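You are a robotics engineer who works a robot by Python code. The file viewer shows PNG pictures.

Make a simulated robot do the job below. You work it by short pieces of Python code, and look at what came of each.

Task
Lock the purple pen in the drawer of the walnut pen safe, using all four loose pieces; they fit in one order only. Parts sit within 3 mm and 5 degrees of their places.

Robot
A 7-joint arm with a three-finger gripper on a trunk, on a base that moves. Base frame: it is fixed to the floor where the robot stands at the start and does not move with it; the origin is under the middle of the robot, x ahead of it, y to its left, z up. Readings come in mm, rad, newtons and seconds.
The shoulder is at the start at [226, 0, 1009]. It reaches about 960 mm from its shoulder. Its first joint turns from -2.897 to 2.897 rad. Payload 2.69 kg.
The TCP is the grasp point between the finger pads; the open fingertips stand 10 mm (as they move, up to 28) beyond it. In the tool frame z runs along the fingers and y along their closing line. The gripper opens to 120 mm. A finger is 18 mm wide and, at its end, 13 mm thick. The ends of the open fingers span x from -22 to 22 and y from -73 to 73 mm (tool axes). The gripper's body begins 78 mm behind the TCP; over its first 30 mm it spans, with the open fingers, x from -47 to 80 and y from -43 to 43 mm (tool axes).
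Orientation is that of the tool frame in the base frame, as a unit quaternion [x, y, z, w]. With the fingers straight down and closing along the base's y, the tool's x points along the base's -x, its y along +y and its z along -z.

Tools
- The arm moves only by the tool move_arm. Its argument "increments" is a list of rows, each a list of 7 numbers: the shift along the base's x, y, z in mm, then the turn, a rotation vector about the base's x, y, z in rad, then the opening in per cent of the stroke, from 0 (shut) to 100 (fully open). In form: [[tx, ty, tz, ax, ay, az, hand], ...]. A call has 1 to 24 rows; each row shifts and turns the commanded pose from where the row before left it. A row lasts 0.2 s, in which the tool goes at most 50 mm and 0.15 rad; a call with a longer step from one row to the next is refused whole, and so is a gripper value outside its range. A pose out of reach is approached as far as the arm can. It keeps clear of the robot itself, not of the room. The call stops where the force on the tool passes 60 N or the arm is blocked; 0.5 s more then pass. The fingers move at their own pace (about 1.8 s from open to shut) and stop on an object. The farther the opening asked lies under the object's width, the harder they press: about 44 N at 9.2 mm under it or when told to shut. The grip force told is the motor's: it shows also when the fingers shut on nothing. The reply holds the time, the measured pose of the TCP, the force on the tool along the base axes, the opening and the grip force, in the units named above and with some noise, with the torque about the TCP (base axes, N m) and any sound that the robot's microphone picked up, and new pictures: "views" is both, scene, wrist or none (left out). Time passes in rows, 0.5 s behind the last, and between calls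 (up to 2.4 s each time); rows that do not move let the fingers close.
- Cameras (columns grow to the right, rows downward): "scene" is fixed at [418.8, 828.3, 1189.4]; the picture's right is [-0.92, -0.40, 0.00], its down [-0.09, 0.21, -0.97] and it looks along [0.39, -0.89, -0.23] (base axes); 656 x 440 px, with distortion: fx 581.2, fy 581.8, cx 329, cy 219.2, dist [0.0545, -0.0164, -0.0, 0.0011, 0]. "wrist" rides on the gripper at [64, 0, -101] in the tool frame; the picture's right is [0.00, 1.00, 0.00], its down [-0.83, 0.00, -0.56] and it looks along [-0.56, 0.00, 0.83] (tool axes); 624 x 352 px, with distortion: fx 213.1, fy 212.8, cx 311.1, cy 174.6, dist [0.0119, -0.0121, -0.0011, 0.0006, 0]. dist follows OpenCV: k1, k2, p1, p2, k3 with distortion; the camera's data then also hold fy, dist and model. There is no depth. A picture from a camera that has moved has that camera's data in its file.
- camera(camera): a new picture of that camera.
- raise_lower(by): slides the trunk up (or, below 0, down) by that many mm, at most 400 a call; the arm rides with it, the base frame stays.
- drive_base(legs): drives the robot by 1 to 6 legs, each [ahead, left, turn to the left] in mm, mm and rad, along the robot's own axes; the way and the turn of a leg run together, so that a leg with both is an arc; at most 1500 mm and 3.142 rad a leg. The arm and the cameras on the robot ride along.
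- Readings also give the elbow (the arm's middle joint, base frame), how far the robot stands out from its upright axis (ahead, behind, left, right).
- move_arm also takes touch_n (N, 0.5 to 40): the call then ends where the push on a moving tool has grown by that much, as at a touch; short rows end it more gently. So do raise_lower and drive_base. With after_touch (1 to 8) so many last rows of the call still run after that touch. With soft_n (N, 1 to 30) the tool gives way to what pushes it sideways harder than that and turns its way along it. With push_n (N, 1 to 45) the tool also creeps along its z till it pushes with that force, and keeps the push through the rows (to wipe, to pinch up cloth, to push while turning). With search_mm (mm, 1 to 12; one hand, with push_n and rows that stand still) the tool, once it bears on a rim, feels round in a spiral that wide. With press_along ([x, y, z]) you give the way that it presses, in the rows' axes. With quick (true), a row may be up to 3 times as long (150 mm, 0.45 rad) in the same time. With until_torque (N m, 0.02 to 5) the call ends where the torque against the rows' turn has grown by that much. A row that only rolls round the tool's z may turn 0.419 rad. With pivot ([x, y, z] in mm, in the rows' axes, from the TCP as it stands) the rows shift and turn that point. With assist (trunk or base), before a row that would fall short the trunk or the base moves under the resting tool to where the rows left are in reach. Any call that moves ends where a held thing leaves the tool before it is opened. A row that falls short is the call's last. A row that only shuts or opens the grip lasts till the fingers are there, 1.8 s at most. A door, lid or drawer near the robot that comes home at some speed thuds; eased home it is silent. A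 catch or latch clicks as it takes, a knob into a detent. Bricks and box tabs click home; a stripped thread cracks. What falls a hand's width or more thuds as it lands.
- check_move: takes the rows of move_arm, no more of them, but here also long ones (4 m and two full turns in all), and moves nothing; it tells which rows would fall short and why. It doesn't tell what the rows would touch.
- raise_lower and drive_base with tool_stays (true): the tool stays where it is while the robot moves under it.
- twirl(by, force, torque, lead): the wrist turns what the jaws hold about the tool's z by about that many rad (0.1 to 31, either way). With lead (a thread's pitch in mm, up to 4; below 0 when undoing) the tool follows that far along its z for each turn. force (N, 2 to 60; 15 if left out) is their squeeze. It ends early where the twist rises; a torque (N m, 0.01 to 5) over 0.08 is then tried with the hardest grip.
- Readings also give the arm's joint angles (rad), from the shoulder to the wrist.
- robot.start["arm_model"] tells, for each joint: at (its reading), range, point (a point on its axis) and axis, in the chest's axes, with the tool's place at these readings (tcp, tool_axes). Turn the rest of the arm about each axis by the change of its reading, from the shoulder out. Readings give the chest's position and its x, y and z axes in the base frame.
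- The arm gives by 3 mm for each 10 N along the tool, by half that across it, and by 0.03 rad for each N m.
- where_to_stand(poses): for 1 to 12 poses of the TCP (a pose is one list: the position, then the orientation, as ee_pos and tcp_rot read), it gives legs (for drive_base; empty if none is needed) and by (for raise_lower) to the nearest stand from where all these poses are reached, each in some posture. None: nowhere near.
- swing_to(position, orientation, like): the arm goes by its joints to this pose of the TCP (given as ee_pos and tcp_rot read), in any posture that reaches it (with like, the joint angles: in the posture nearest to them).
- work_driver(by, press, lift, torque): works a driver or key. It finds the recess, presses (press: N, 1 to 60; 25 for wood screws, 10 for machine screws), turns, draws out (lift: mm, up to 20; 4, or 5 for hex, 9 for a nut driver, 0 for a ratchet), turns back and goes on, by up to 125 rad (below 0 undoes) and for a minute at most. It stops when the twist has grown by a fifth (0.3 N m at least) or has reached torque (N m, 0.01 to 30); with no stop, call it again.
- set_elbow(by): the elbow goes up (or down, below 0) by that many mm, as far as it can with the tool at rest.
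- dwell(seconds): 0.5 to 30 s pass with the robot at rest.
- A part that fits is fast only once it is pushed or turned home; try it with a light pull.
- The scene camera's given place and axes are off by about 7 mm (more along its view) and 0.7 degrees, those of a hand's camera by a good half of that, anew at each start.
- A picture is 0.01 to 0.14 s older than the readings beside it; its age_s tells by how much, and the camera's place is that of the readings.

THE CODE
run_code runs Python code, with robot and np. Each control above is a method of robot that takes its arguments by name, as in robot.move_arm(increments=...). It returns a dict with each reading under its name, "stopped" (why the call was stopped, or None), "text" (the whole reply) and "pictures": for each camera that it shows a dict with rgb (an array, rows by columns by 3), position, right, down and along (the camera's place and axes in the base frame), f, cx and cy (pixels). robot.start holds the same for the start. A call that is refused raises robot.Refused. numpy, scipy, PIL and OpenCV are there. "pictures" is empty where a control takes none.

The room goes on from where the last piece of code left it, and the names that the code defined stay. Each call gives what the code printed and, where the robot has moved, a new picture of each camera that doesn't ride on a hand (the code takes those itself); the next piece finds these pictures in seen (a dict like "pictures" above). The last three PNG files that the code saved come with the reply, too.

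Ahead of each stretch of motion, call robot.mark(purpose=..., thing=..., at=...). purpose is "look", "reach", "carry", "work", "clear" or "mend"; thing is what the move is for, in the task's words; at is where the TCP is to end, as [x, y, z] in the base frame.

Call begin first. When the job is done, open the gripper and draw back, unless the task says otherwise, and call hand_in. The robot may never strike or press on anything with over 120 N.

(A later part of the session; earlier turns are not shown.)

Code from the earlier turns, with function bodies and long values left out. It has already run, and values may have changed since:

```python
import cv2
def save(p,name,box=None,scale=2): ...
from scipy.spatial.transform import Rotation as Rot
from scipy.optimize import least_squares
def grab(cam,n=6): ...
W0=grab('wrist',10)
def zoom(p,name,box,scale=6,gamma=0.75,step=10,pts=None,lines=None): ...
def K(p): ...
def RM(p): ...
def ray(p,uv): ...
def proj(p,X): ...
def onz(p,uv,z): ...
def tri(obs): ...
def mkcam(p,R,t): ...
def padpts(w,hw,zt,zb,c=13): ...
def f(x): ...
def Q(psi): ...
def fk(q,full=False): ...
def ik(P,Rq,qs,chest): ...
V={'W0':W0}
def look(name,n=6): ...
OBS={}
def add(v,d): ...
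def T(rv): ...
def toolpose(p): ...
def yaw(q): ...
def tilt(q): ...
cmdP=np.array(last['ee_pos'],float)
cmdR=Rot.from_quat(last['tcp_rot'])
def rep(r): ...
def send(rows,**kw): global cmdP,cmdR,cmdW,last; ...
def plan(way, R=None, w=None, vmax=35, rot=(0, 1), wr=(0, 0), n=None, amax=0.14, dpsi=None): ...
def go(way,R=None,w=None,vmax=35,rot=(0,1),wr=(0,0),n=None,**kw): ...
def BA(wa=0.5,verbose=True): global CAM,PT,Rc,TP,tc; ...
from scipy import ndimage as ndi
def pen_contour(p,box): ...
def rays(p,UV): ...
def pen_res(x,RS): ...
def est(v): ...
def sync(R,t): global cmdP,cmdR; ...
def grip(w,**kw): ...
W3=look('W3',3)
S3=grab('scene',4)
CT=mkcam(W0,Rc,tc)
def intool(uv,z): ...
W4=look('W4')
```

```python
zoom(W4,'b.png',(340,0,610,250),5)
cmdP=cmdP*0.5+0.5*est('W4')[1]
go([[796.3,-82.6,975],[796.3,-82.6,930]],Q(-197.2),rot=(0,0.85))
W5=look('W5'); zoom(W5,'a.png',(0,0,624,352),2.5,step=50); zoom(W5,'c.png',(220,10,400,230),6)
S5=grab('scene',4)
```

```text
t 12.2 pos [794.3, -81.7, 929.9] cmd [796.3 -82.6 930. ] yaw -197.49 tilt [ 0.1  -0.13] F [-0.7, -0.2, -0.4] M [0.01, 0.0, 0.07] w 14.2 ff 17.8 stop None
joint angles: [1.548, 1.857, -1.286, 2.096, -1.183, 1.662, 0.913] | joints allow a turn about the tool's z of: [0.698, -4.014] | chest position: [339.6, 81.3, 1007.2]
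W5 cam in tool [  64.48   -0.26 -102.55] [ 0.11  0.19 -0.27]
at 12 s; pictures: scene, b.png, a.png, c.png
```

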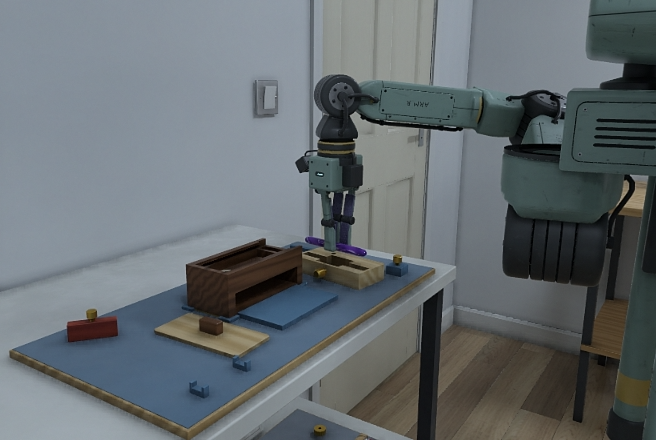

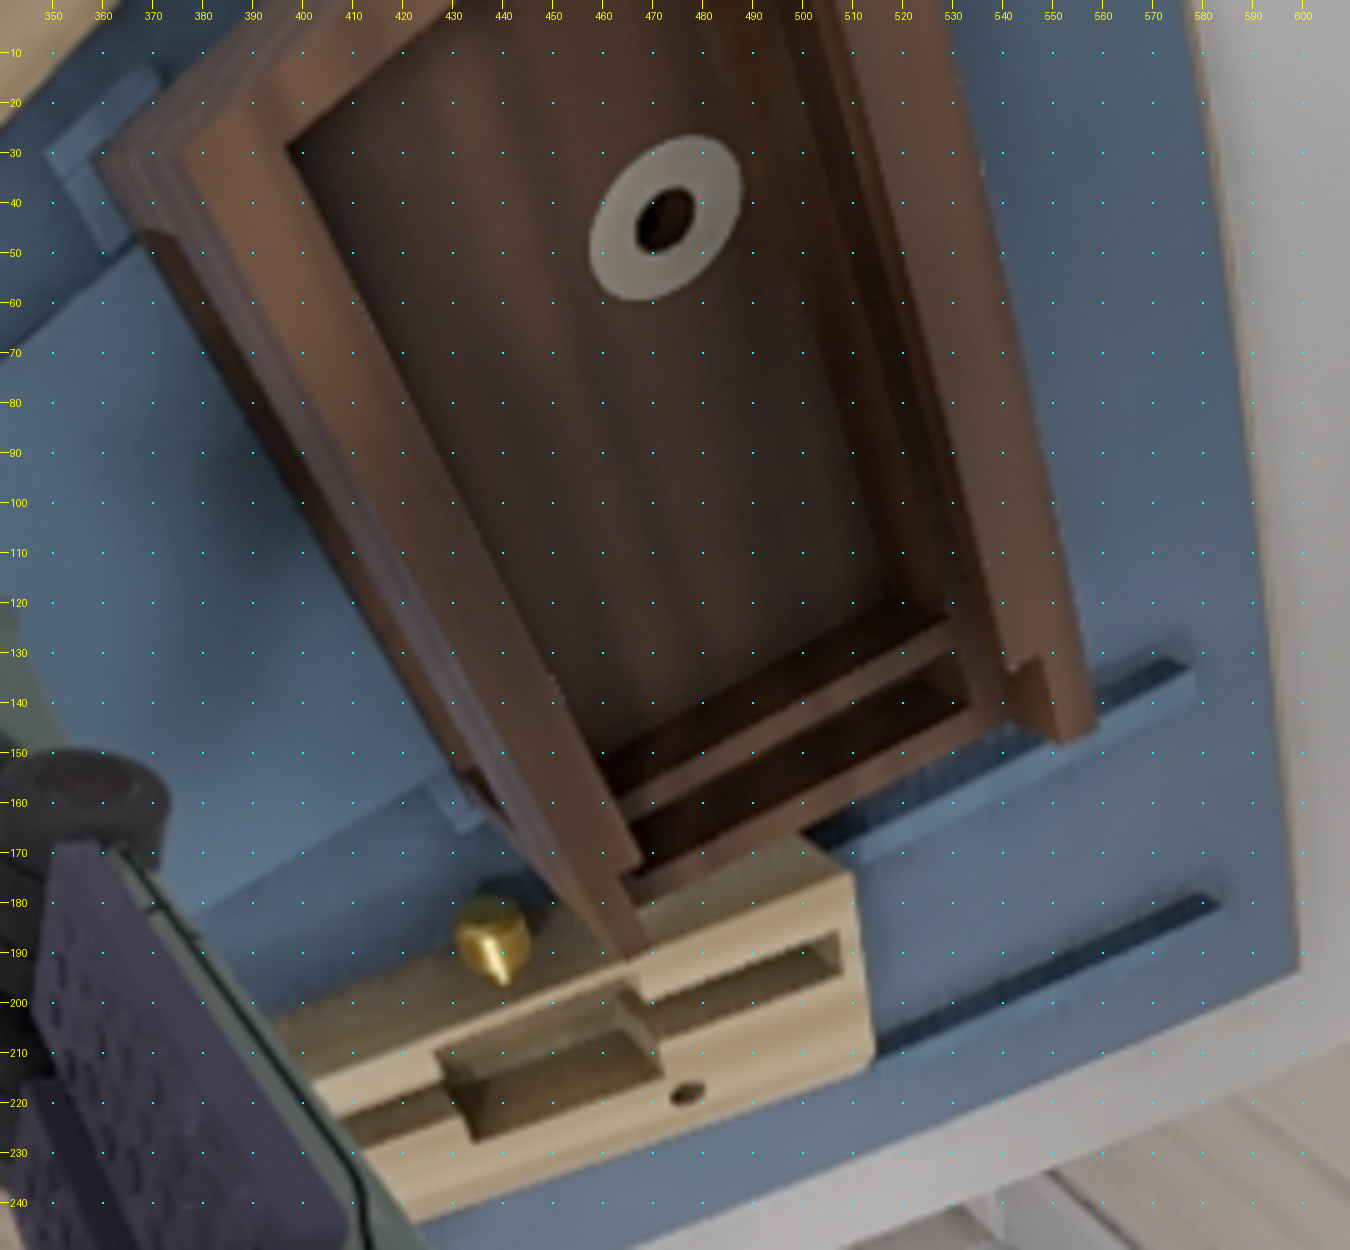

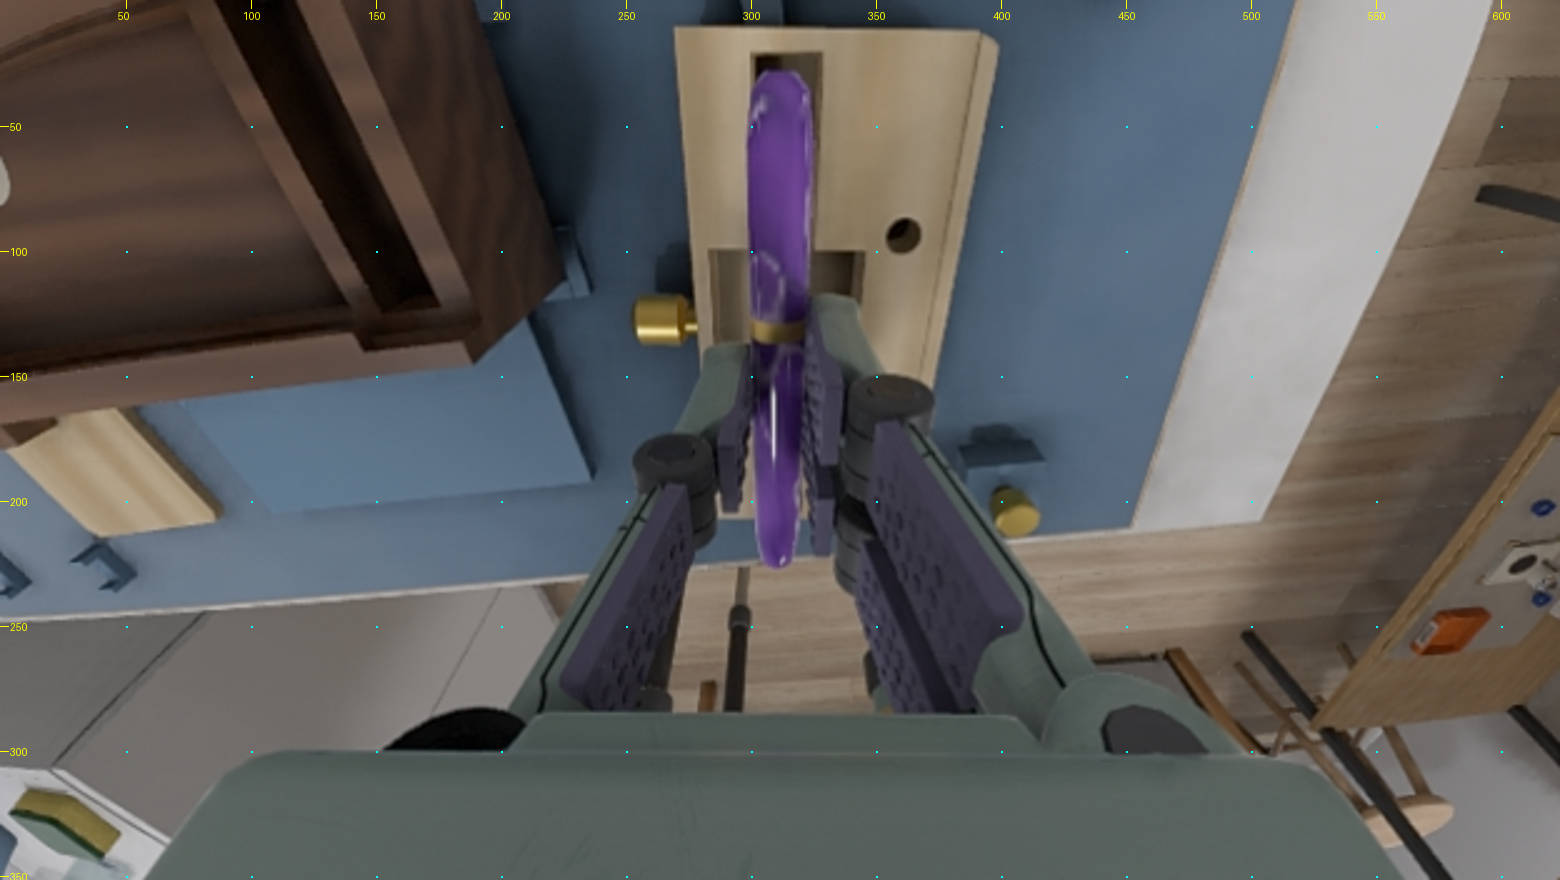

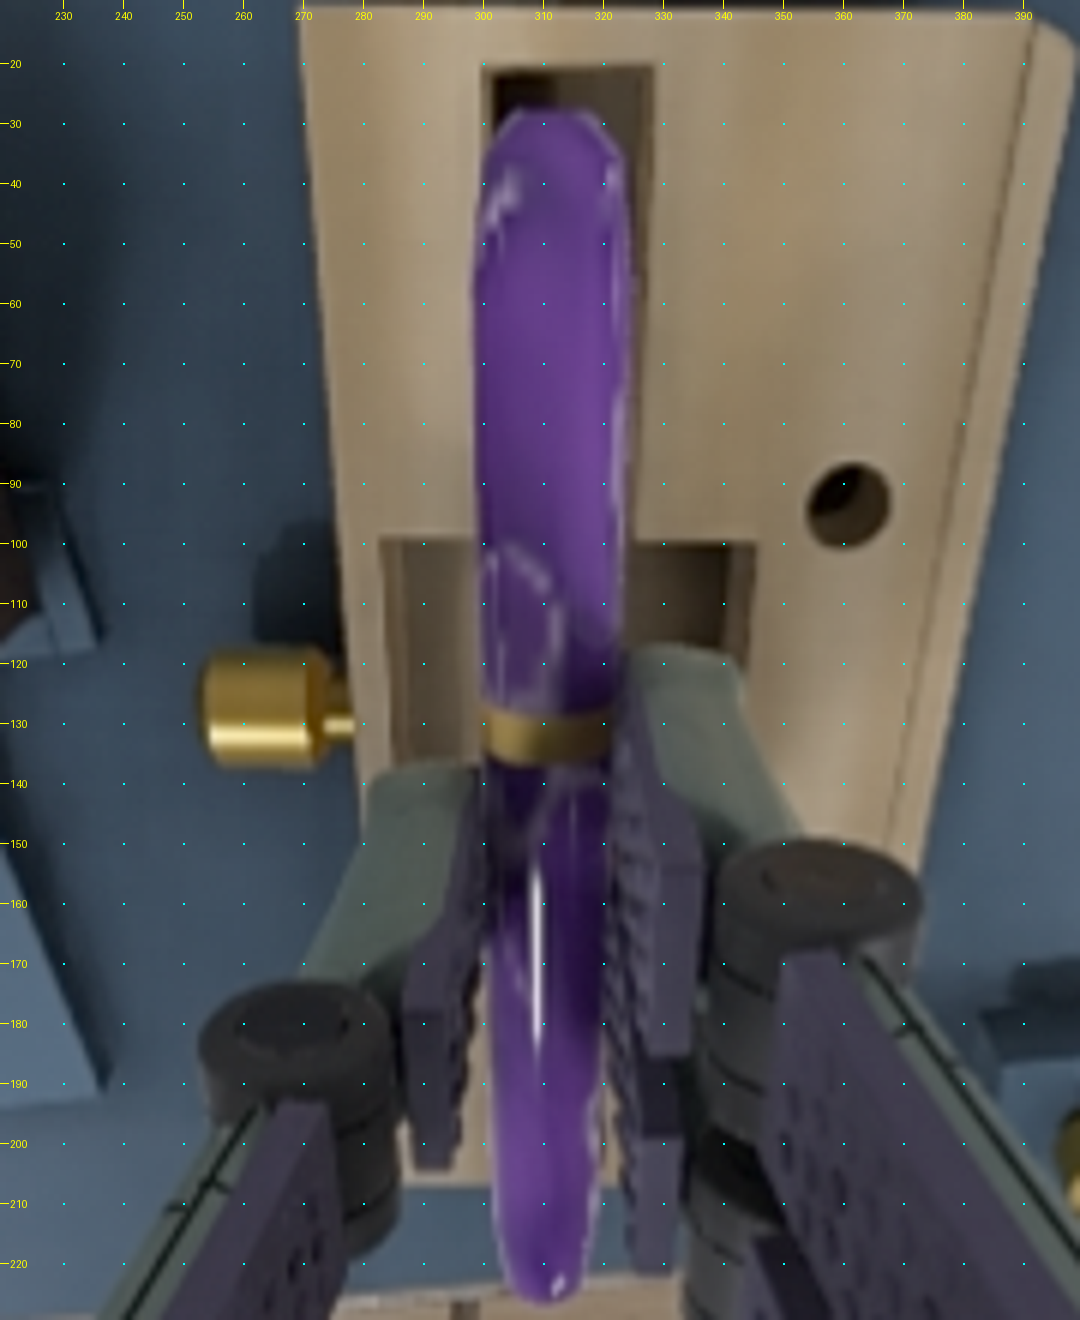

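```python
add('W4',{'ring':(472.5,43.5),'box_top_FL':(375.3,30),'box_top_FR':(464.5,191.8),'box_top_BR':(559.3,145),'mat_BR':(599.7,193.3),'drw_hole':(477,218.2),'ch3':(508,194),'ch4':(507,185.6),'rc3':(472.5,214.6),'rc1':(434,228),'rc2':(426,210),'drw_top_far_knob':(509.7,174.3),
 'slot_Bo':(533.5,140.5),'lipF_in':(468.3,172.3),'lipF_out':(463.5,175)})
add('W5',{'drw_hole':(360.8,93.7),'ch3':(328.7,20.4),'ch4':(299.6,20.8),'rc3':(345.6,99.8),'rc4':(282.5,99),'drw_top_far_knob':(269,10.4),'apron_FR':(236.7,191.8),'pintop':(406.3,206.7),'box_top_FR':(189,145.7),'mat_FR':(452.5,210.7)})
BA(0.3)
zoom(W5,'a.png',(0,0,250,220),5.5)
zoom(W5,'b.png',(370,160,470,230),10)
for k in ('ch3','ch4','rc3','rc4','drw_top_far_knob','drw_hole'): print(k,intool(OBS[k]['W5'],53.5))
for uv in((391.7,11.6),(399.3,18),(372.3,171),(279.7,150),(295,207),(367,148)): print(uv,intool(uv,53.5))
print('pen',[intool(uv,22.3) for uv in ((311.2,27.5),(310.2,227),(298.2,60),(324.7,60),(301.2,200),(319.3,200))])
print('fing',[intool(uv,22) for uv in ((343,121),(280,141))])
```

```text
cost 70.56412158160066 n 299 wrist [ 1.18 -0.03 -0.9 ] [ 0.17  0.07 -0.26] scene [ 3.46 -9.75  1.27] [-0.47  0.56 -0.52] [ 8.43 46.95 10.08 28.46]
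W0 [-0.26  0.76  0.52] [-0.01 -0.05  0.01] [ 568.52   79.23 1120.  ]
W1 [-0.53  0.24 -0.12] [ 0.02 -0.01  0.03] [ 781.    160.69 1119.09]
W2 [-0.17 -0.92 -0.16] [-0.01  0.    0.02] [774.11 307.43 934.91]
W4 [ 0.41 -0.28  0.05] [ 0.05  0.06 -0.02] [778.28 148.41 990.58]
W5 [ 0.61  0.12 -0.22] [ 0.01 -0.01 -0.03] [795.09 -81.67 930.11]
box_top_FL [856.48 158.98 919.71] {'S': 0.2, 'W0': 0.4, 'W1': 0.3, 'W4': 0.0}
box_top_BL [938.53 145.32 919.89] {'S': 0.1, 'W0': 0.2, 'W1': 0.2, 'W2': 0.1}
box_top_FR [825.92 -17.04 919.61] {'S': 0.5, 'W0': 0.5, 'W1': 0.5, 'W4': 0.2, 'W5': 0.2}
box_top_BR [908.11 -31.15 919.84] {'S': 0.2, 'W0': 0.0, 'W4': 0.1}
apron_FL [772.38 156.76 857.37] {'S': 0.4, 'W0': 0.4, 'W1': 0.1, 'W2': 0.4}
apron_FR [748.19  13.81 856.73] {'S': 0.4, 'W0': 0.3, 'W1': 0.2, 'W5': 0.1}
drw_top_near_knob [731.83 -36.46 877.85] {'S': 0.1, 'W0': 0.2, 'W1': 0.1}
drw_bot_near_knob [732.01 -35.68 850.56] {'S': 0.6, 'W0': 0.0, 'W1': 0.3}
drw_hole [ 813.56 -123.34  878.44] {'S': 0.2, 'W0': 0.1, 'W1': 0.1, 'W4': 0.1, 'W5': 0.0}
mat_BL [1061.29  345.65  848.43] {'S': 0.1, 'W0': 0.1, 'W1': 0.3}
mat_BR [ 956.32 -261.19  848.18] {'S': 0.4, 'W0': 0.3, 'W1': 0.4, 'W4': 0.5}
mat_FR [ 645.26 -205.99  849.29] {'S': 0.4, 'W0': 1.9, 'W5': 0.5}
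keyknob [992.34 276.15 887.3 ] {'S': 0.3, 'W0': 0.2, 'W1': 0.1, 'W2': 0.1}
ring [904.07  90.19 896.11] {'W1': 0.2, 'W0': 0.1, 'W4': 0.0}
pintop [ 699.92 -146.55  881.55] {'W1': 0.3, 'S': 0.4, 'W5': 0.5}
mat_FL [749.5  400.22 848.46] {'W1': 0.4, 'S': 0.2}
ch1 [726.18 -70.3  877.83] {'W1': 0.1, 'W0': 0.1, 'S': 0.2}
ch2 [730.93 -54.22 877.97] {'W1': 0.1, 'W0': 0.2, 'S': 0.3}
ch3 [ 859.78 -112.47  877.92] {'W1': 0.1, 'W0': 0.5, 'S': 0.2, 'W4': 0.2, 'W5': 0.0}
ch4 [864.53 -96.24 878.72] {'W1': 0.4, 'W0': 0.2, 'S': 0.8, 'W4': 0.2, 'W5': 0.1}
rc1 [764.1  -96.96 878.12] {'W1': 0.2, 'W0': 0.3, 'S': 0.6, 'W4': 0.6}
rc2 [776.76 -55.41 878.86] {'W1': 0.4, 'W0': 0.4, 'W4': 0.3}
rc3 [ 812.65 -112.45  878.21] {'W1': 0.2, 'W0': 0.3, 'S': 0.3, 'W4': 0.1, 'W5': 0.1}
rc4 [826.1  -70.5  878.32] {'W1': 0.4, 'W0': 0.2, 'W5': 0.2}
drw_top_far_knob [874.29 -81.05 878.96] {'W1': 1.0, 'W0': 0.2, 'W4': 0.3, 'W5': 0.1}
key_b1 [966.54 260.29 850.15] {'W2': 0.0, 'S': 0.0}
key_b2 [1011.35  301.    849.91] {'W2': 0.0, 'S': 0.0}
key_t1 [967.05 259.19 871.72] {'W2': 0.1, 'S': 0.2}
key_t2 [1010.95  300.6   872.32] {'W2': 0.0, 'S': 0.1}
ch3 [70.77  9.93 53.5 ]
ch4 [70.46 -7.21 53.5 ]
rc3 [25.39 24.38 53.5 ]
rc4 [ 25.65 -20.27  53.5 ]
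drw_top_far_knob [ 75.21 -24.75  53.5 ]
drw_hole [29.58 34.57 53.5 ]
(391.7, 11.6) [75.18 46.16 53.5 ]
(399.3, 18) [72.22 51.27 53.5 ]
(372.3, 171) [-34.47  53.4   53.5 ]
(279.7, 150) [-14.61 -25.25  53.5 ]
(295, 207) [-76.62 -14.95  53.5 ]
(367, 148) [-12.39  45.41  53.5 ]
pen [array([66.81, -0.44, 22.3 ]), array([-70.53,  -0.15,  22.3 ]), array([53.06, -6.99, 22.3 ]), array([53.15,  6.62, 22.3 ]), array([-41.  ,  -7.15,  22.3 ]), array([-40.92,   6.61,  22.3 ])]
fing [array([21.12, 18.94, 22.  ]), array([  7.89, -19.63,  22.  ])]
at 12 s; pictures: a.png, b.png
```

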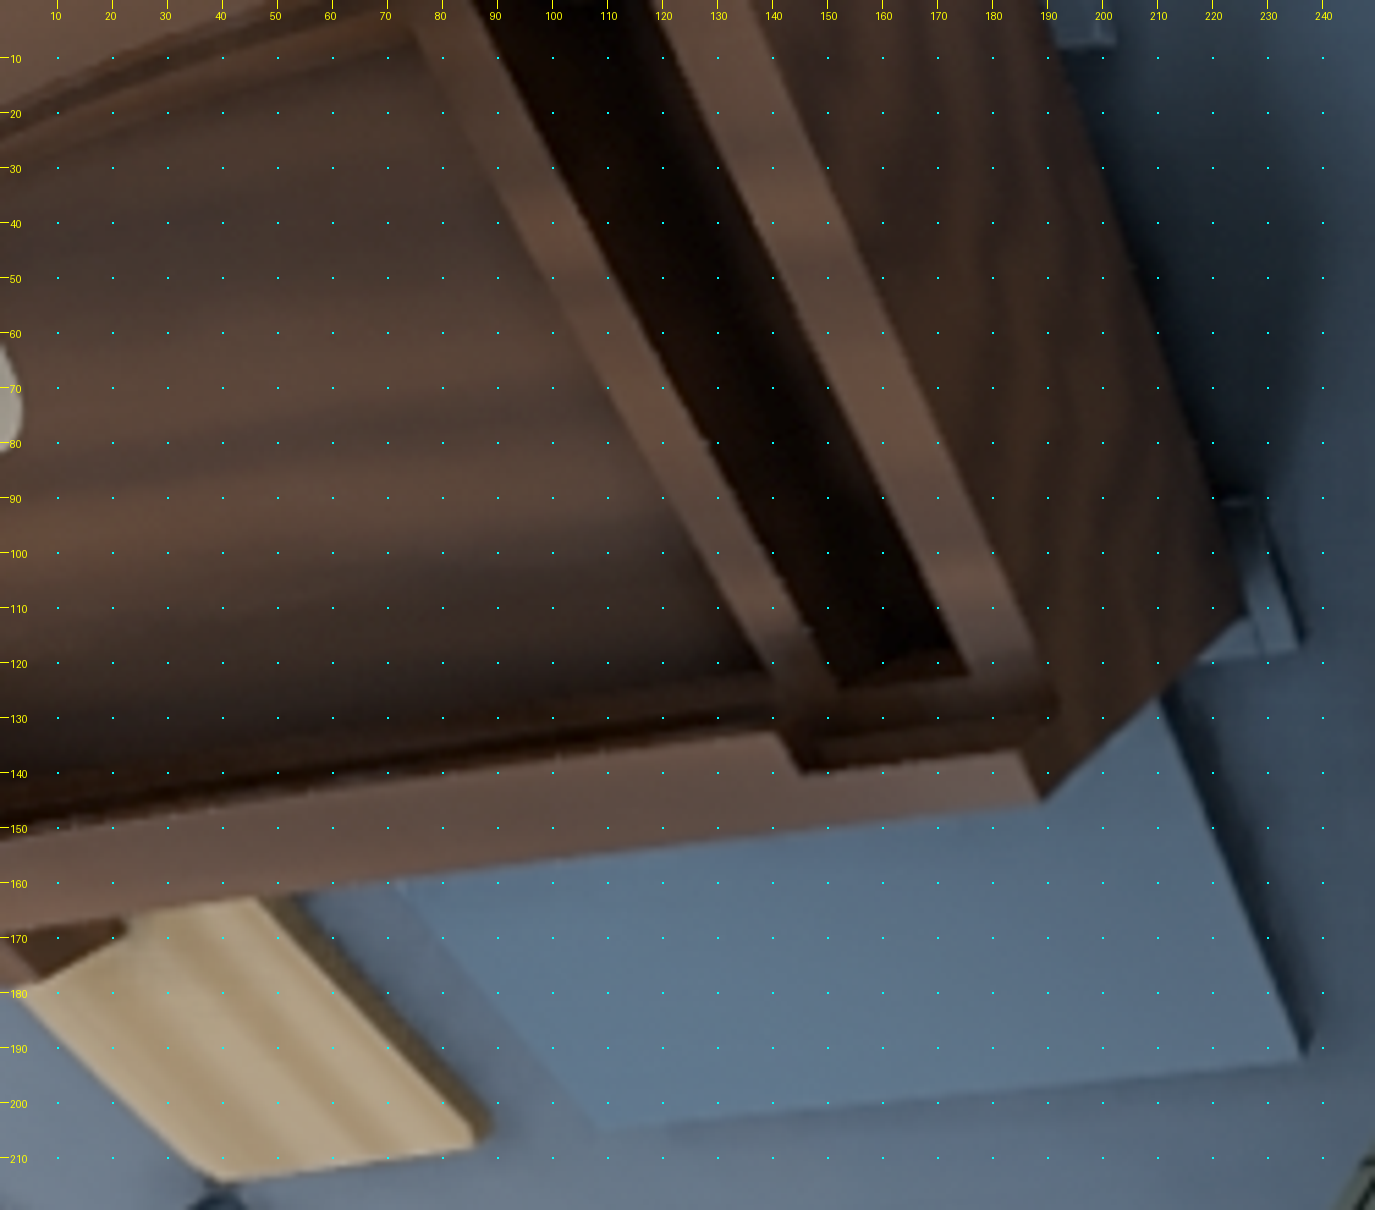

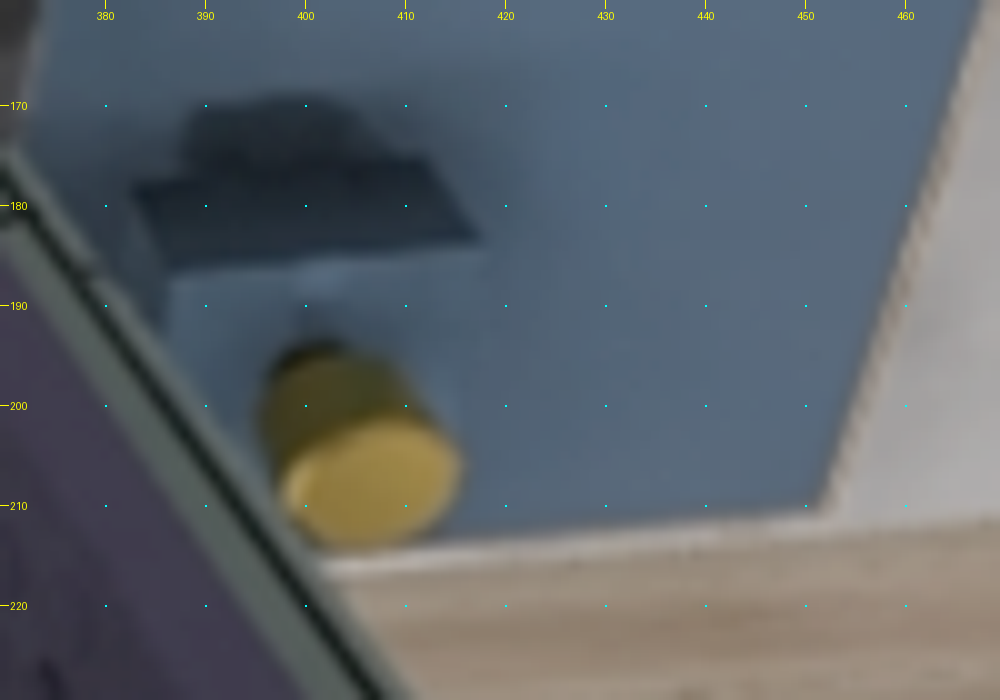

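```python
def edgepts(cam,img,A,B,n=None,rad=2.5,minG=4,curve=None):
    if curve is None:
        A=np.array(A,float);B=np.array(B,float)
        if n is None: n=int(np.clip(np.linalg.norm(np.diff(proj(cam,[A,B]),axis=0))/2,4,40))
        X=A+(B-A)*np.linspace(0,1,n)[:,None]; d=np.tile((B-A)/np.linalg.norm(B-A),(n,1))
    else: X=curve; d=np.gradient(X,axis=0); d/=np.linalg.norm(d,axis=1)[:,None]
    U=proj(cam,X); Tn=proj(cam,X+d*0.2)-U; Tn/=np.linalg.norm(Tn,axis=1)[:,None]; N=np.c_[-Tn[:,1],Tn[:,0]]
    s=np.arange(-rad-1,rad+1.001,0.125); im=img.astype(np.float32); out=[]
    for u,t_,n_,x in zip(U,Tn,N,X):
        if not(3<u[0]<im.shape[1]-4 and 3<u[1]<im.shape[0]-4): continue
        G=u[None,None]+s[None,:,None]*n_+np.array([-1,-.5,0,.5,1])[:,None,None]*t_
        pr=cv2.remap(im,G[...,0].astype(np.float32),G[...,1].astype(np.float32),cv2.INTER_CUBIC).mean(0)
        g=np.linalg.norm(ndi.gaussian_filter1d(pr,3,axis=0,order=1),axis=1)*8
        i=8+np.argmax(g[8:-8])
        if g[i]<minG or i==8 or i==len(g)-9: continue
        w_=np.clip(g[i-8:i+9]-0.6*g[i],0,None); o=(w_*s[i-8:i+9]).sum()/w_.sum()
        out.append(np.r_[u+o*n_,n_,x,g[i]])
    return np.array(out).reshape(-1,8)
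def eline(cam,img,A,B,name='',**kw):
    E=edgepts(cam,img,A,B,**kw)
    if len(E)<3: print(name,'none'); return E
    P=np.array([onz(cam,e[:2],A[2]) for e in E]); j=0 if abs(B[0]-A[0])>abs(B[1]-A[1]) else 1
    r=least_squares(lambda c:c[0]+c[1]*(P[:,j]-P[:,j].mean())-P[:,1-j],[np.median(P[:,1-j]),0],loss='soft_l1',f_scale=0.1)
    print(name,'%s=%.2f at %s=%.1f slope %.2f deg rms %.2f n %d'%('yx'[j],r.x[0],'xy'[j],P[:,j].mean(),np.degrees(r.x[1]),np.std(r.fun),len(P)))
    return E
CT=mkcam(W0,Rc,tc); z=51.9; im=W5['rgb']
E=[eline(CT,im,(72,-24.5,z),(15,-24.5,z),'front'),eline(CT,im,(68,51.5,z),(-15,51.5,z),'back'),eline(CT,im,(75.1,-22,z),(75.1,44,z),'near end'),
eline(CT,im,(-75.1,-20,z),(-75.1,-11,z),'far end'),eline(CT,im,(70.5,-5,z),(70.5,8,z),'ch end'),eline(CT,im,(68,10,z),(30,10,z),'ch back'),
eline(CT,im,(25.9,-18,z),(25.9,-11,z),'rc end a'),eline(CT,im,(25.9,12,z),(25.9,22,z),'rc end b'),eline(CT,im,(23,-20,z),(2,-20,z),'rc front',rad=1.5),eline(CT,im,(24,24,z),(14,24,z),'rc back',rad=1.5),
eline(CT,im,(50,-7,22.3),(20,-7,22.3),'pen l'),eline(CT,im,(-35,-7,22.3),(-50,-7,22.3),'pen l2')]
zoom(W5,'a.png',(250,0,410,230),5,pts=np.vstack(E)[:,:2])
# floor depth of the recess from W1 (foot of the back wall)
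def onplane(cam,uv,p0,nrm):
    o,d=ray(cam,uv); return o+d*np.dot(np.array(p0)-o,nrm)/np.dot(d,nrm)
nb=np.array([np.sin(np.radians(17.4)),np.cos(np.radians(17.4)),0])
print(onplane(CAM['W1'],(145.6,90),PT['rc3'],nb), onplane(CAM['W4'],(450,209.7),PT['rc3'],nb))
```

```text
front y=-24.60 at x=43.5 slope 0.43 deg rms 0.08 n 40
back y=50.59 at x=26.7 slope 0.51 deg rms 0.06 n 40
near end x=75.19 at y=11.0 slope -0.35 deg rms 0.04 n 40
far end x=-73.93 at y=-15.4 slope -19.46 deg rms 0.71 n 4
ch end x=70.66 at y=1.5 slope 1.50 deg rms 0.04 n 11
ch back y=9.74 at x=52.0 slope 3.01 deg rms 0.54 n 27
rc end a x=26.17 at y=-14.5 slope -0.35 deg rms 0.04 n 4
rc end b x=25.84 at y=17.0 slope 0.18 deg rms 0.01 n 7
rc front y=-20.04 at x=12.5 slope 0.69 deg rms 0.11 n 14
rc back y=24.39 at x=19.0 slope -0.40 deg rms 0.09 n 7
pen l y=-6.78 at x=35.0 slope -0.60 deg rms 0.27 n 27
pen l2 y=-6.51 at x=-42.5 slope -1.53 deg rms 0.37 n 7
[ 795.41 -107.05  858.35] [ 794.58 -106.79  857.41]
at 12 s; pictures: a.png
```

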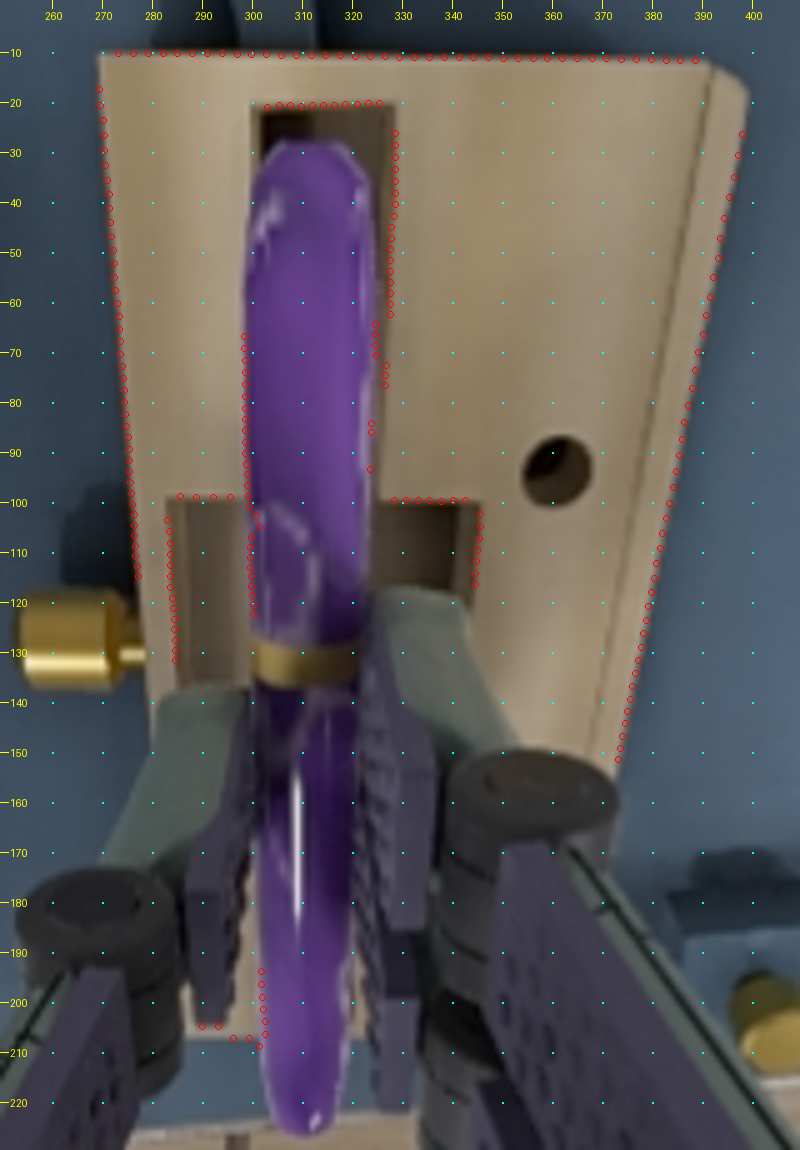

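```python
R,t=TP['W5']; sync(R,t); psi=yaw(Rot.from_matrix(R).as_quat()); print(psi)
pen_at=t+R@np.array([0.5,1.5,42.8]); print(pen_at)
go([pen_at+[0,0,24]],Q(psi-0.45),vmax=12)
W6=look('W6',4); im=W6['rgb']; z=est('W6')[1][2]-878.2; print(z); z=33.1
E=[eline(CT,im,(70,-26.4,z),(15,-26.4,z),'front'),eline(CT,im,(68,49,z),(-5,49,z),'back'),eline(CT,im,(74.6,-22,z),(74.6,42,z),'near end'),
eline(CT,im,(25.5,-18,z),(25.5,-11,z),'rc end a'),eline(CT,im,(25.5,12,z),(25.5,21,z),'rc end b')]
zoom(W6,'a.png',(240,0,420,240),4,pts=np.vstack(E)[:,:2])
```

```text
-197.4206147879315
[795.22 -83.35 887.32]
t 13.1 pos [795.0, -85.8, 910.8] cmd [795.22 -83.35 911.32] yaw -197.95 tilt [ 0.1  -0.13] F [-0.9, -0.1, -0.3] M [-0.04, -0.02, 0.01] w 14.2 ff 17.8 stop None
joint angles: [1.548, 1.836, -1.325, 2.114, -1.218, 1.637, 0.922] | joints allow a turn about the tool's z of: [0.873, -4.014] | chest position: [339.5, 81.3, 1007.2]
W6 cam in tool [  63.81   -1.18 -104.16] [ 0.09  0.13 -0.19]
33.36743513642887
front y=-26.54 at x=42.5 slope -0.08 deg rms 0.07 n 40
back y=48.51 at x=31.6 slope -0.02 deg rms 0.05 n 40
near end x=73.76 at y=10.0 slope 0.08 deg rms 0.02 n 40
rc end a x=24.50 at y=-14.6 slope 0.11 deg rms 0.04 n 5
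rc end b x=24.51 at y=16.6 slope -0.46 deg rms 0.01 n 7
at 13 s; pictures: scene, a.png
```

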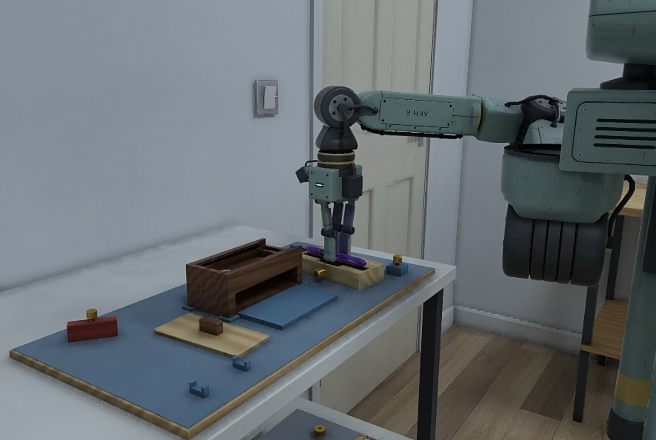

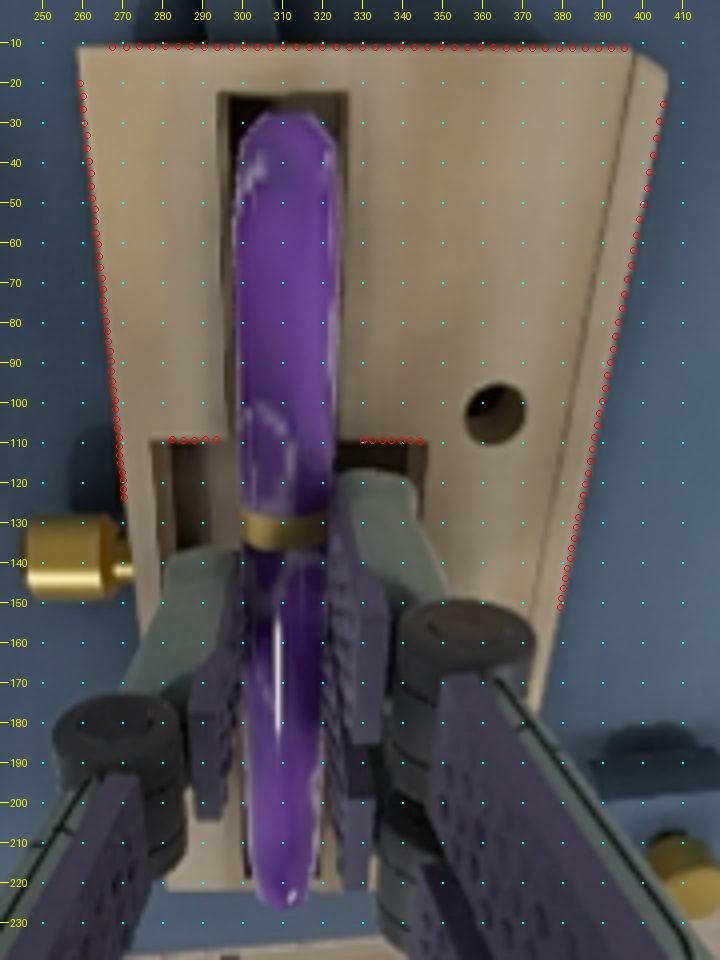

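```python
R=cmdR.as_matrix(); d=R@np.array([-0.8,-0.1,0])
send([[d[0],d[1],-3,0,0,0,9/1.2]]+[[0,0,-s_,0,0,0,9/1.2] for s_ in (4,4,4,4,3,1.5)],touch_n=4)
W7=look('W7',3); zoom(W7,'a.png',(200,0,460,270),3.5,step=20)
```

```text
t 14.6 pos [796.3, -83.6, 888.1] cmd [794.49 -83.01 887.82] yaw -197.95 tilt [ 0.21 -0.15] F [0.2, -0.8, 4.0] M [0.0, -0.07, -0.02] w 14.2 ff 17.9 stop None
joint angles: [1.548, 1.812, -1.372, 2.136, -1.265, 1.604, 0.932] | joints allow a turn about the tool's z of: [1.222, -4.014] | chest position: [339.4, 81.3, 1007.3]
W7 cam in tool [  63.58    1.34 -102.23] [ 0.23  0.13 -0.34]
at 15 s; pictures: scene, a.png
```

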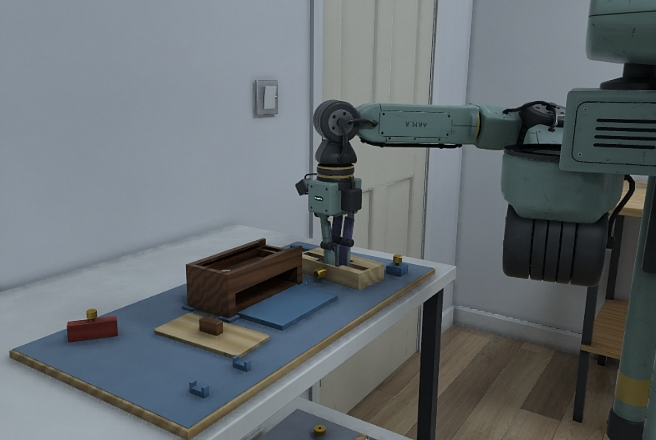

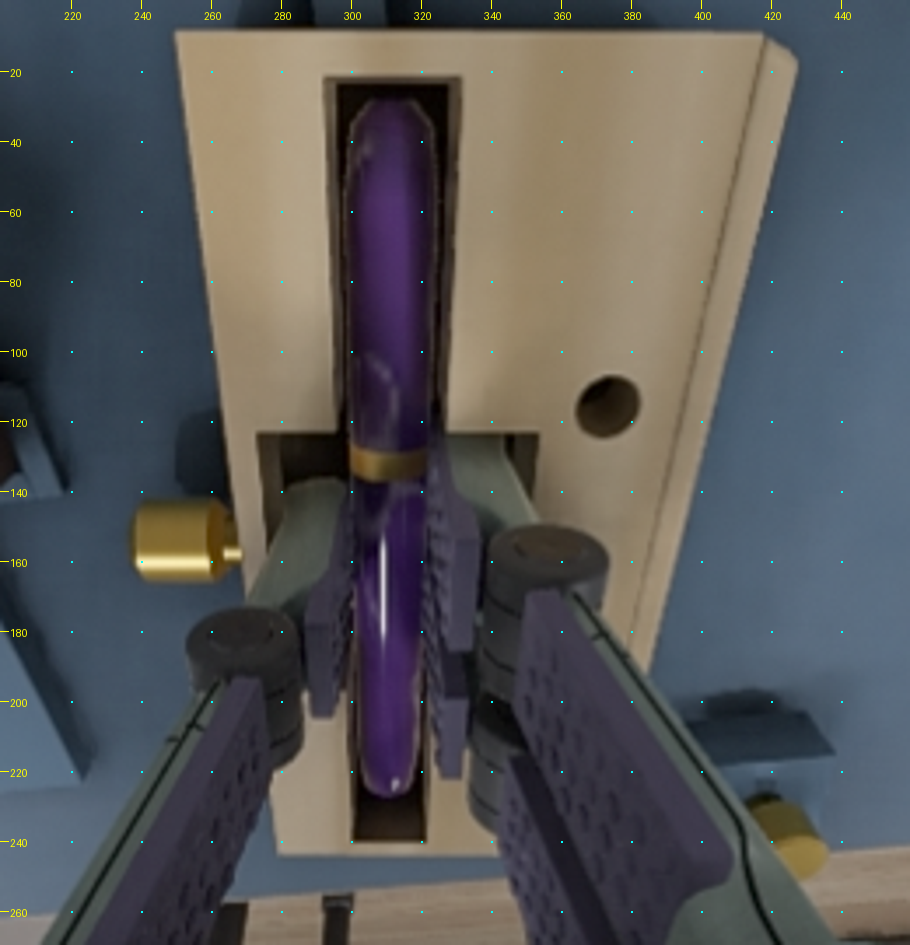

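```python
def ext(w): return 28.46-(57.6-np.sqrt(57.6**2-((w-36)/2)**2))
print('knuckle',[onplane(CT,uv,[24,0,0],[1,0,0]) for uv in((338.5,156),(373.3,160),(356,149),(356,166))])
robot.mark(purpose='clear',thing='purple pen',at=[795,-83,914])
grip(16.8)
R=cmdR.as_matrix(); d=R@np.array([19,11,0])
send([[0,0,s_,0,0,0,16.8/1.2] for s_ in (4,10,10,4)])
robot.mark(purpose='reach',thing='drawer',at=[float(cmdP[0]+d[0]),float(cmdP[1]+d[1]),887.5])
send([list(d*k)+[0,0,0,91/1.2] for k in (.1,.2,.25,.25,.15,.05)])
W8=look('W8'); zoom(W8,'a.png',(0,0,624,352),2.5,step=50)
```

```text
knuckle [array([ 24.  ,  11.02, -26.68]), array([ 24.  ,  24.19, -29.8 ]), array([ 24.  ,  19.1 , -20.45]), array([ 24.  ,  16.7 , -34.33])]
t 15.4 pos [795.0, -85.0, 888.3] cmd [794.49 -83.01 887.82] yaw -197.94 tilt [0.47 0.04] F [1.1, -1.1, 4.1] M [0.09, -0.01, -0.04] w 16.4 ff 0.1 stop None
mean force: [0.23, -1.52, 4.18] | joint angles: [1.552, 1.81, -1.37, 2.14, -1.265, 1.6, 0.932] | joints allow a turn about the tool's z of: [1.222, -4.014] | chest position: [339.4, 81.2, 1007.2]
t 16.7 pos [796.0, -83.9, 916.5] cmd [794.49 -83.01 915.82] yaw -197.95 tilt [ 0.34 -0.05] F [0.6, -0.2, 0.3] M [-0.02, -0.03, 0.01] w 16.7 ff 0.0 stop None
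joint angles: [1.543, 1.824, -1.309, 2.108, -1.222, 1.655, 0.929] | joints allow a turn about the tool's z of: [0.873, -4.014] | chest position: [339.9, 80.8, 1009.6]
t 18.2 pos [810.8, -101.8, 914.3] cmd [809.2  -99.31 915.82] yaw -197.94 tilt [0.24 0.08] F [0.9, 0.0, -1.0] M [0.0, -0.02, 0.04] w 90.2 ff 0.1 stop None
joint angles: [1.527, 1.819, -1.33, 2.044, -1.243, 1.662, 0.874] | joints allow a turn about the tool's z of: [1.047, -3.84] | chest position: [339.8, 80.9, 1009.6]
W8 cam in tool [  64.39   -0.61 -103.57] [ 0.21  0.25 -0.25]
at 18 s; pictures: scene, a.png
```

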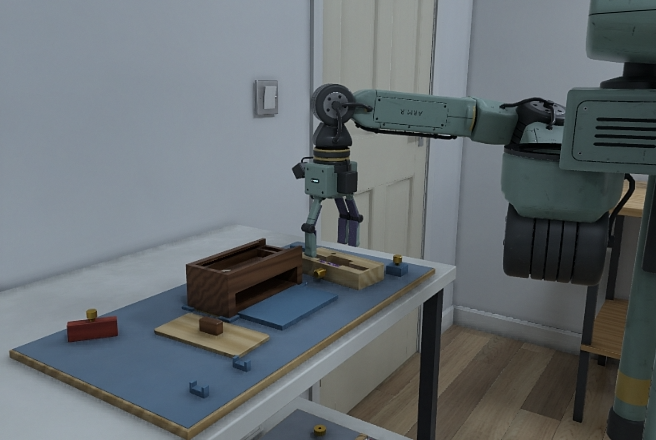

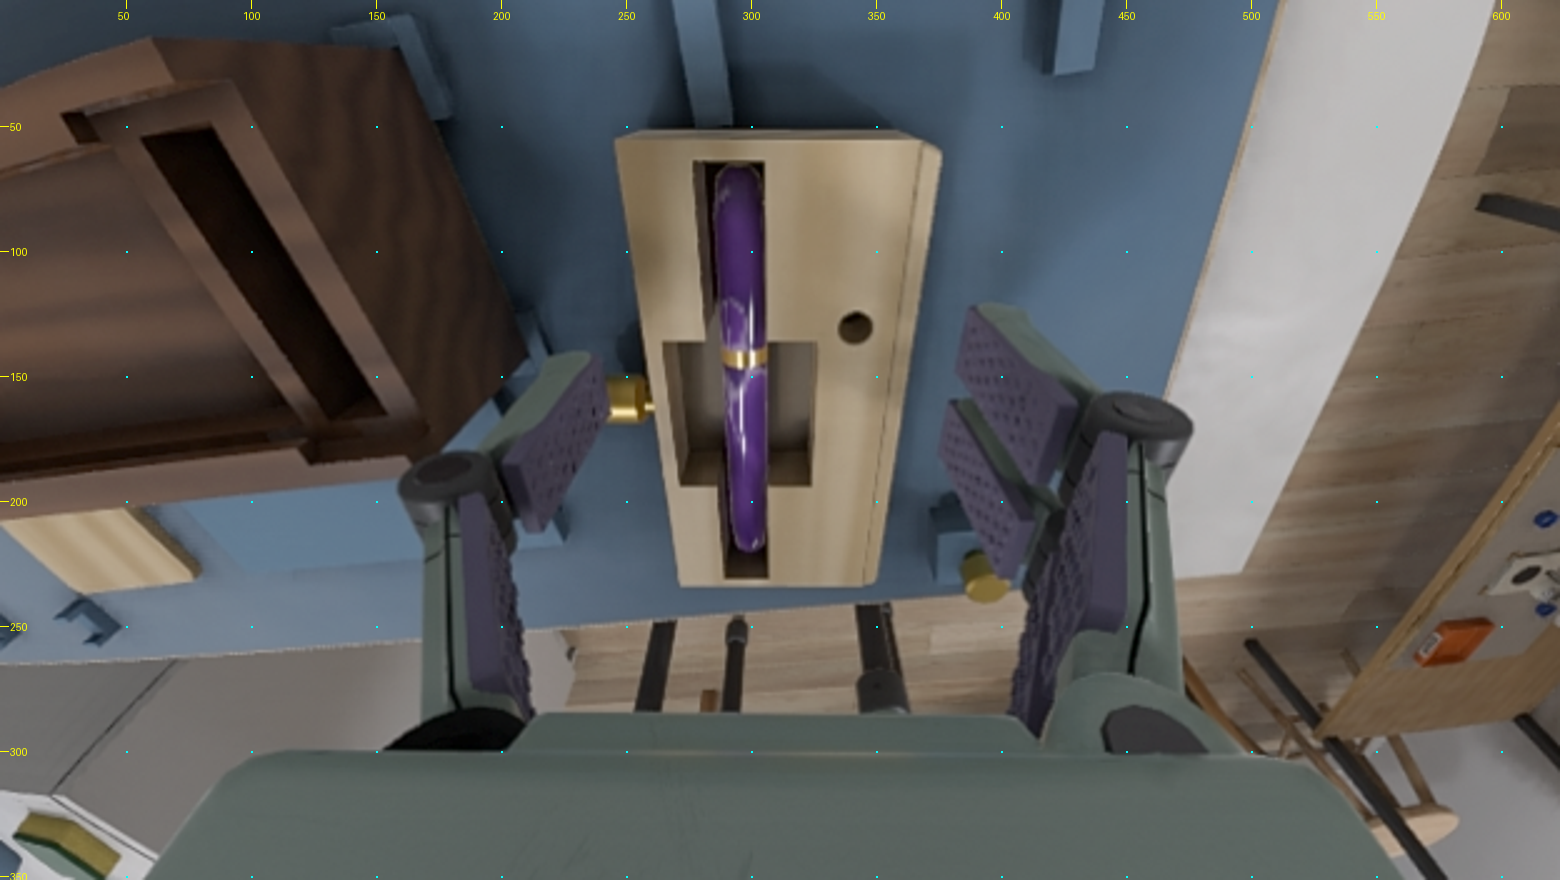

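```python
im=W8['rgb']; z=36.8; print(est('W8')[1])
E=[eline(CT,im,(52,-37.6,z),(-88,-37.6,z),'front'),eline(CT,im,(48,37.6,z),(-86,37.6,z),'back'),eline(CT,im,(55.6,-34,z),(55.6,30,z),'near end',rad=1.5),
eline(CT,im,(-94.8,-34,z),(-94.8,30,z),'far end')]
zoom(W8,'a.png',(0,0,240,240),5,gamma=0.6)
zoom(W8,'b.png',(230,40,420,250),6,pts=np.vstack(E)[::3,:2])
th=np.radians(-9.8); e1=np.array([np.cos(th),np.sin(th),0]); e2=np.array([-np.sin(th),np.cos(th),0]); ez=np.array([0,0,1.])
O=(PT['box_top_FL']+PT['box_top_FR'])/2; O[2]=0
def B(X): return np.array([(X-O)@e1,(X-O)@e2,X[2]])
def Wd(a,b,z): return O+a*e1+b*e2+z*ez
for k in('box_top_FL','box_top_FR','box_top_BL','box_top_BR','apron_FL','apron_FR','ring','mat_BL','mat_BR','mat_FL','pintop'): print(k,B(PT[k]))
for uv in((235,293.5),(235.5,310),(296.5,266.5),(296.5,282.5)): print(B(onplane(CAM['S'],uv,O,e1)))
for uv in((367,45.5),(374.5,46.5)): print(B(onplane(CAM['W4'],uv,O,e1)))
```

```text
[ 811.03 -101.84  914.85]
front y=-37.66 at x=-18.0 slope -0.10 deg rms 0.09 n 40
back y=37.38 at x=-19.0 slope -0.06 deg rms 0.07 n 40
near end x=56.01 at y=-2.8 slope 0.22 deg rms 0.20 n 39
far end x=-96.49 at y=-2.0 slope 0.04 deg rms 1.86 n 33
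box_top_FL [  0.07  89.33 919.71]
box_top_FR [ -0.07 -89.33 919.61]
box_top_BL [ 83.26  89.84 919.89]
box_top_BR [ 83.31 -89.23 919.84]
apron_FL [-82.42  72.83 857.37]
apron_FR [-81.92 -72.15 856.73]
ring [ 58.68  29.64 896.11]
mat_BL [170.12 308.14 848.43]
mat_BR [ 169.98 -307.72  848.18]
mat_FL [-146.4   308.84  848.46]
pintop [-102.19 -238.39  881.55]
[ -0.    75.58 886.81]
[ -0.    75.46 861.44]
[  0.   -74.34 886.64]
[ -0.   -74.25 858.78]
[  0.    74.33 856.83]
[  0.    75.13 887.69]
at 18 s; pictures: a.png, b.png
```

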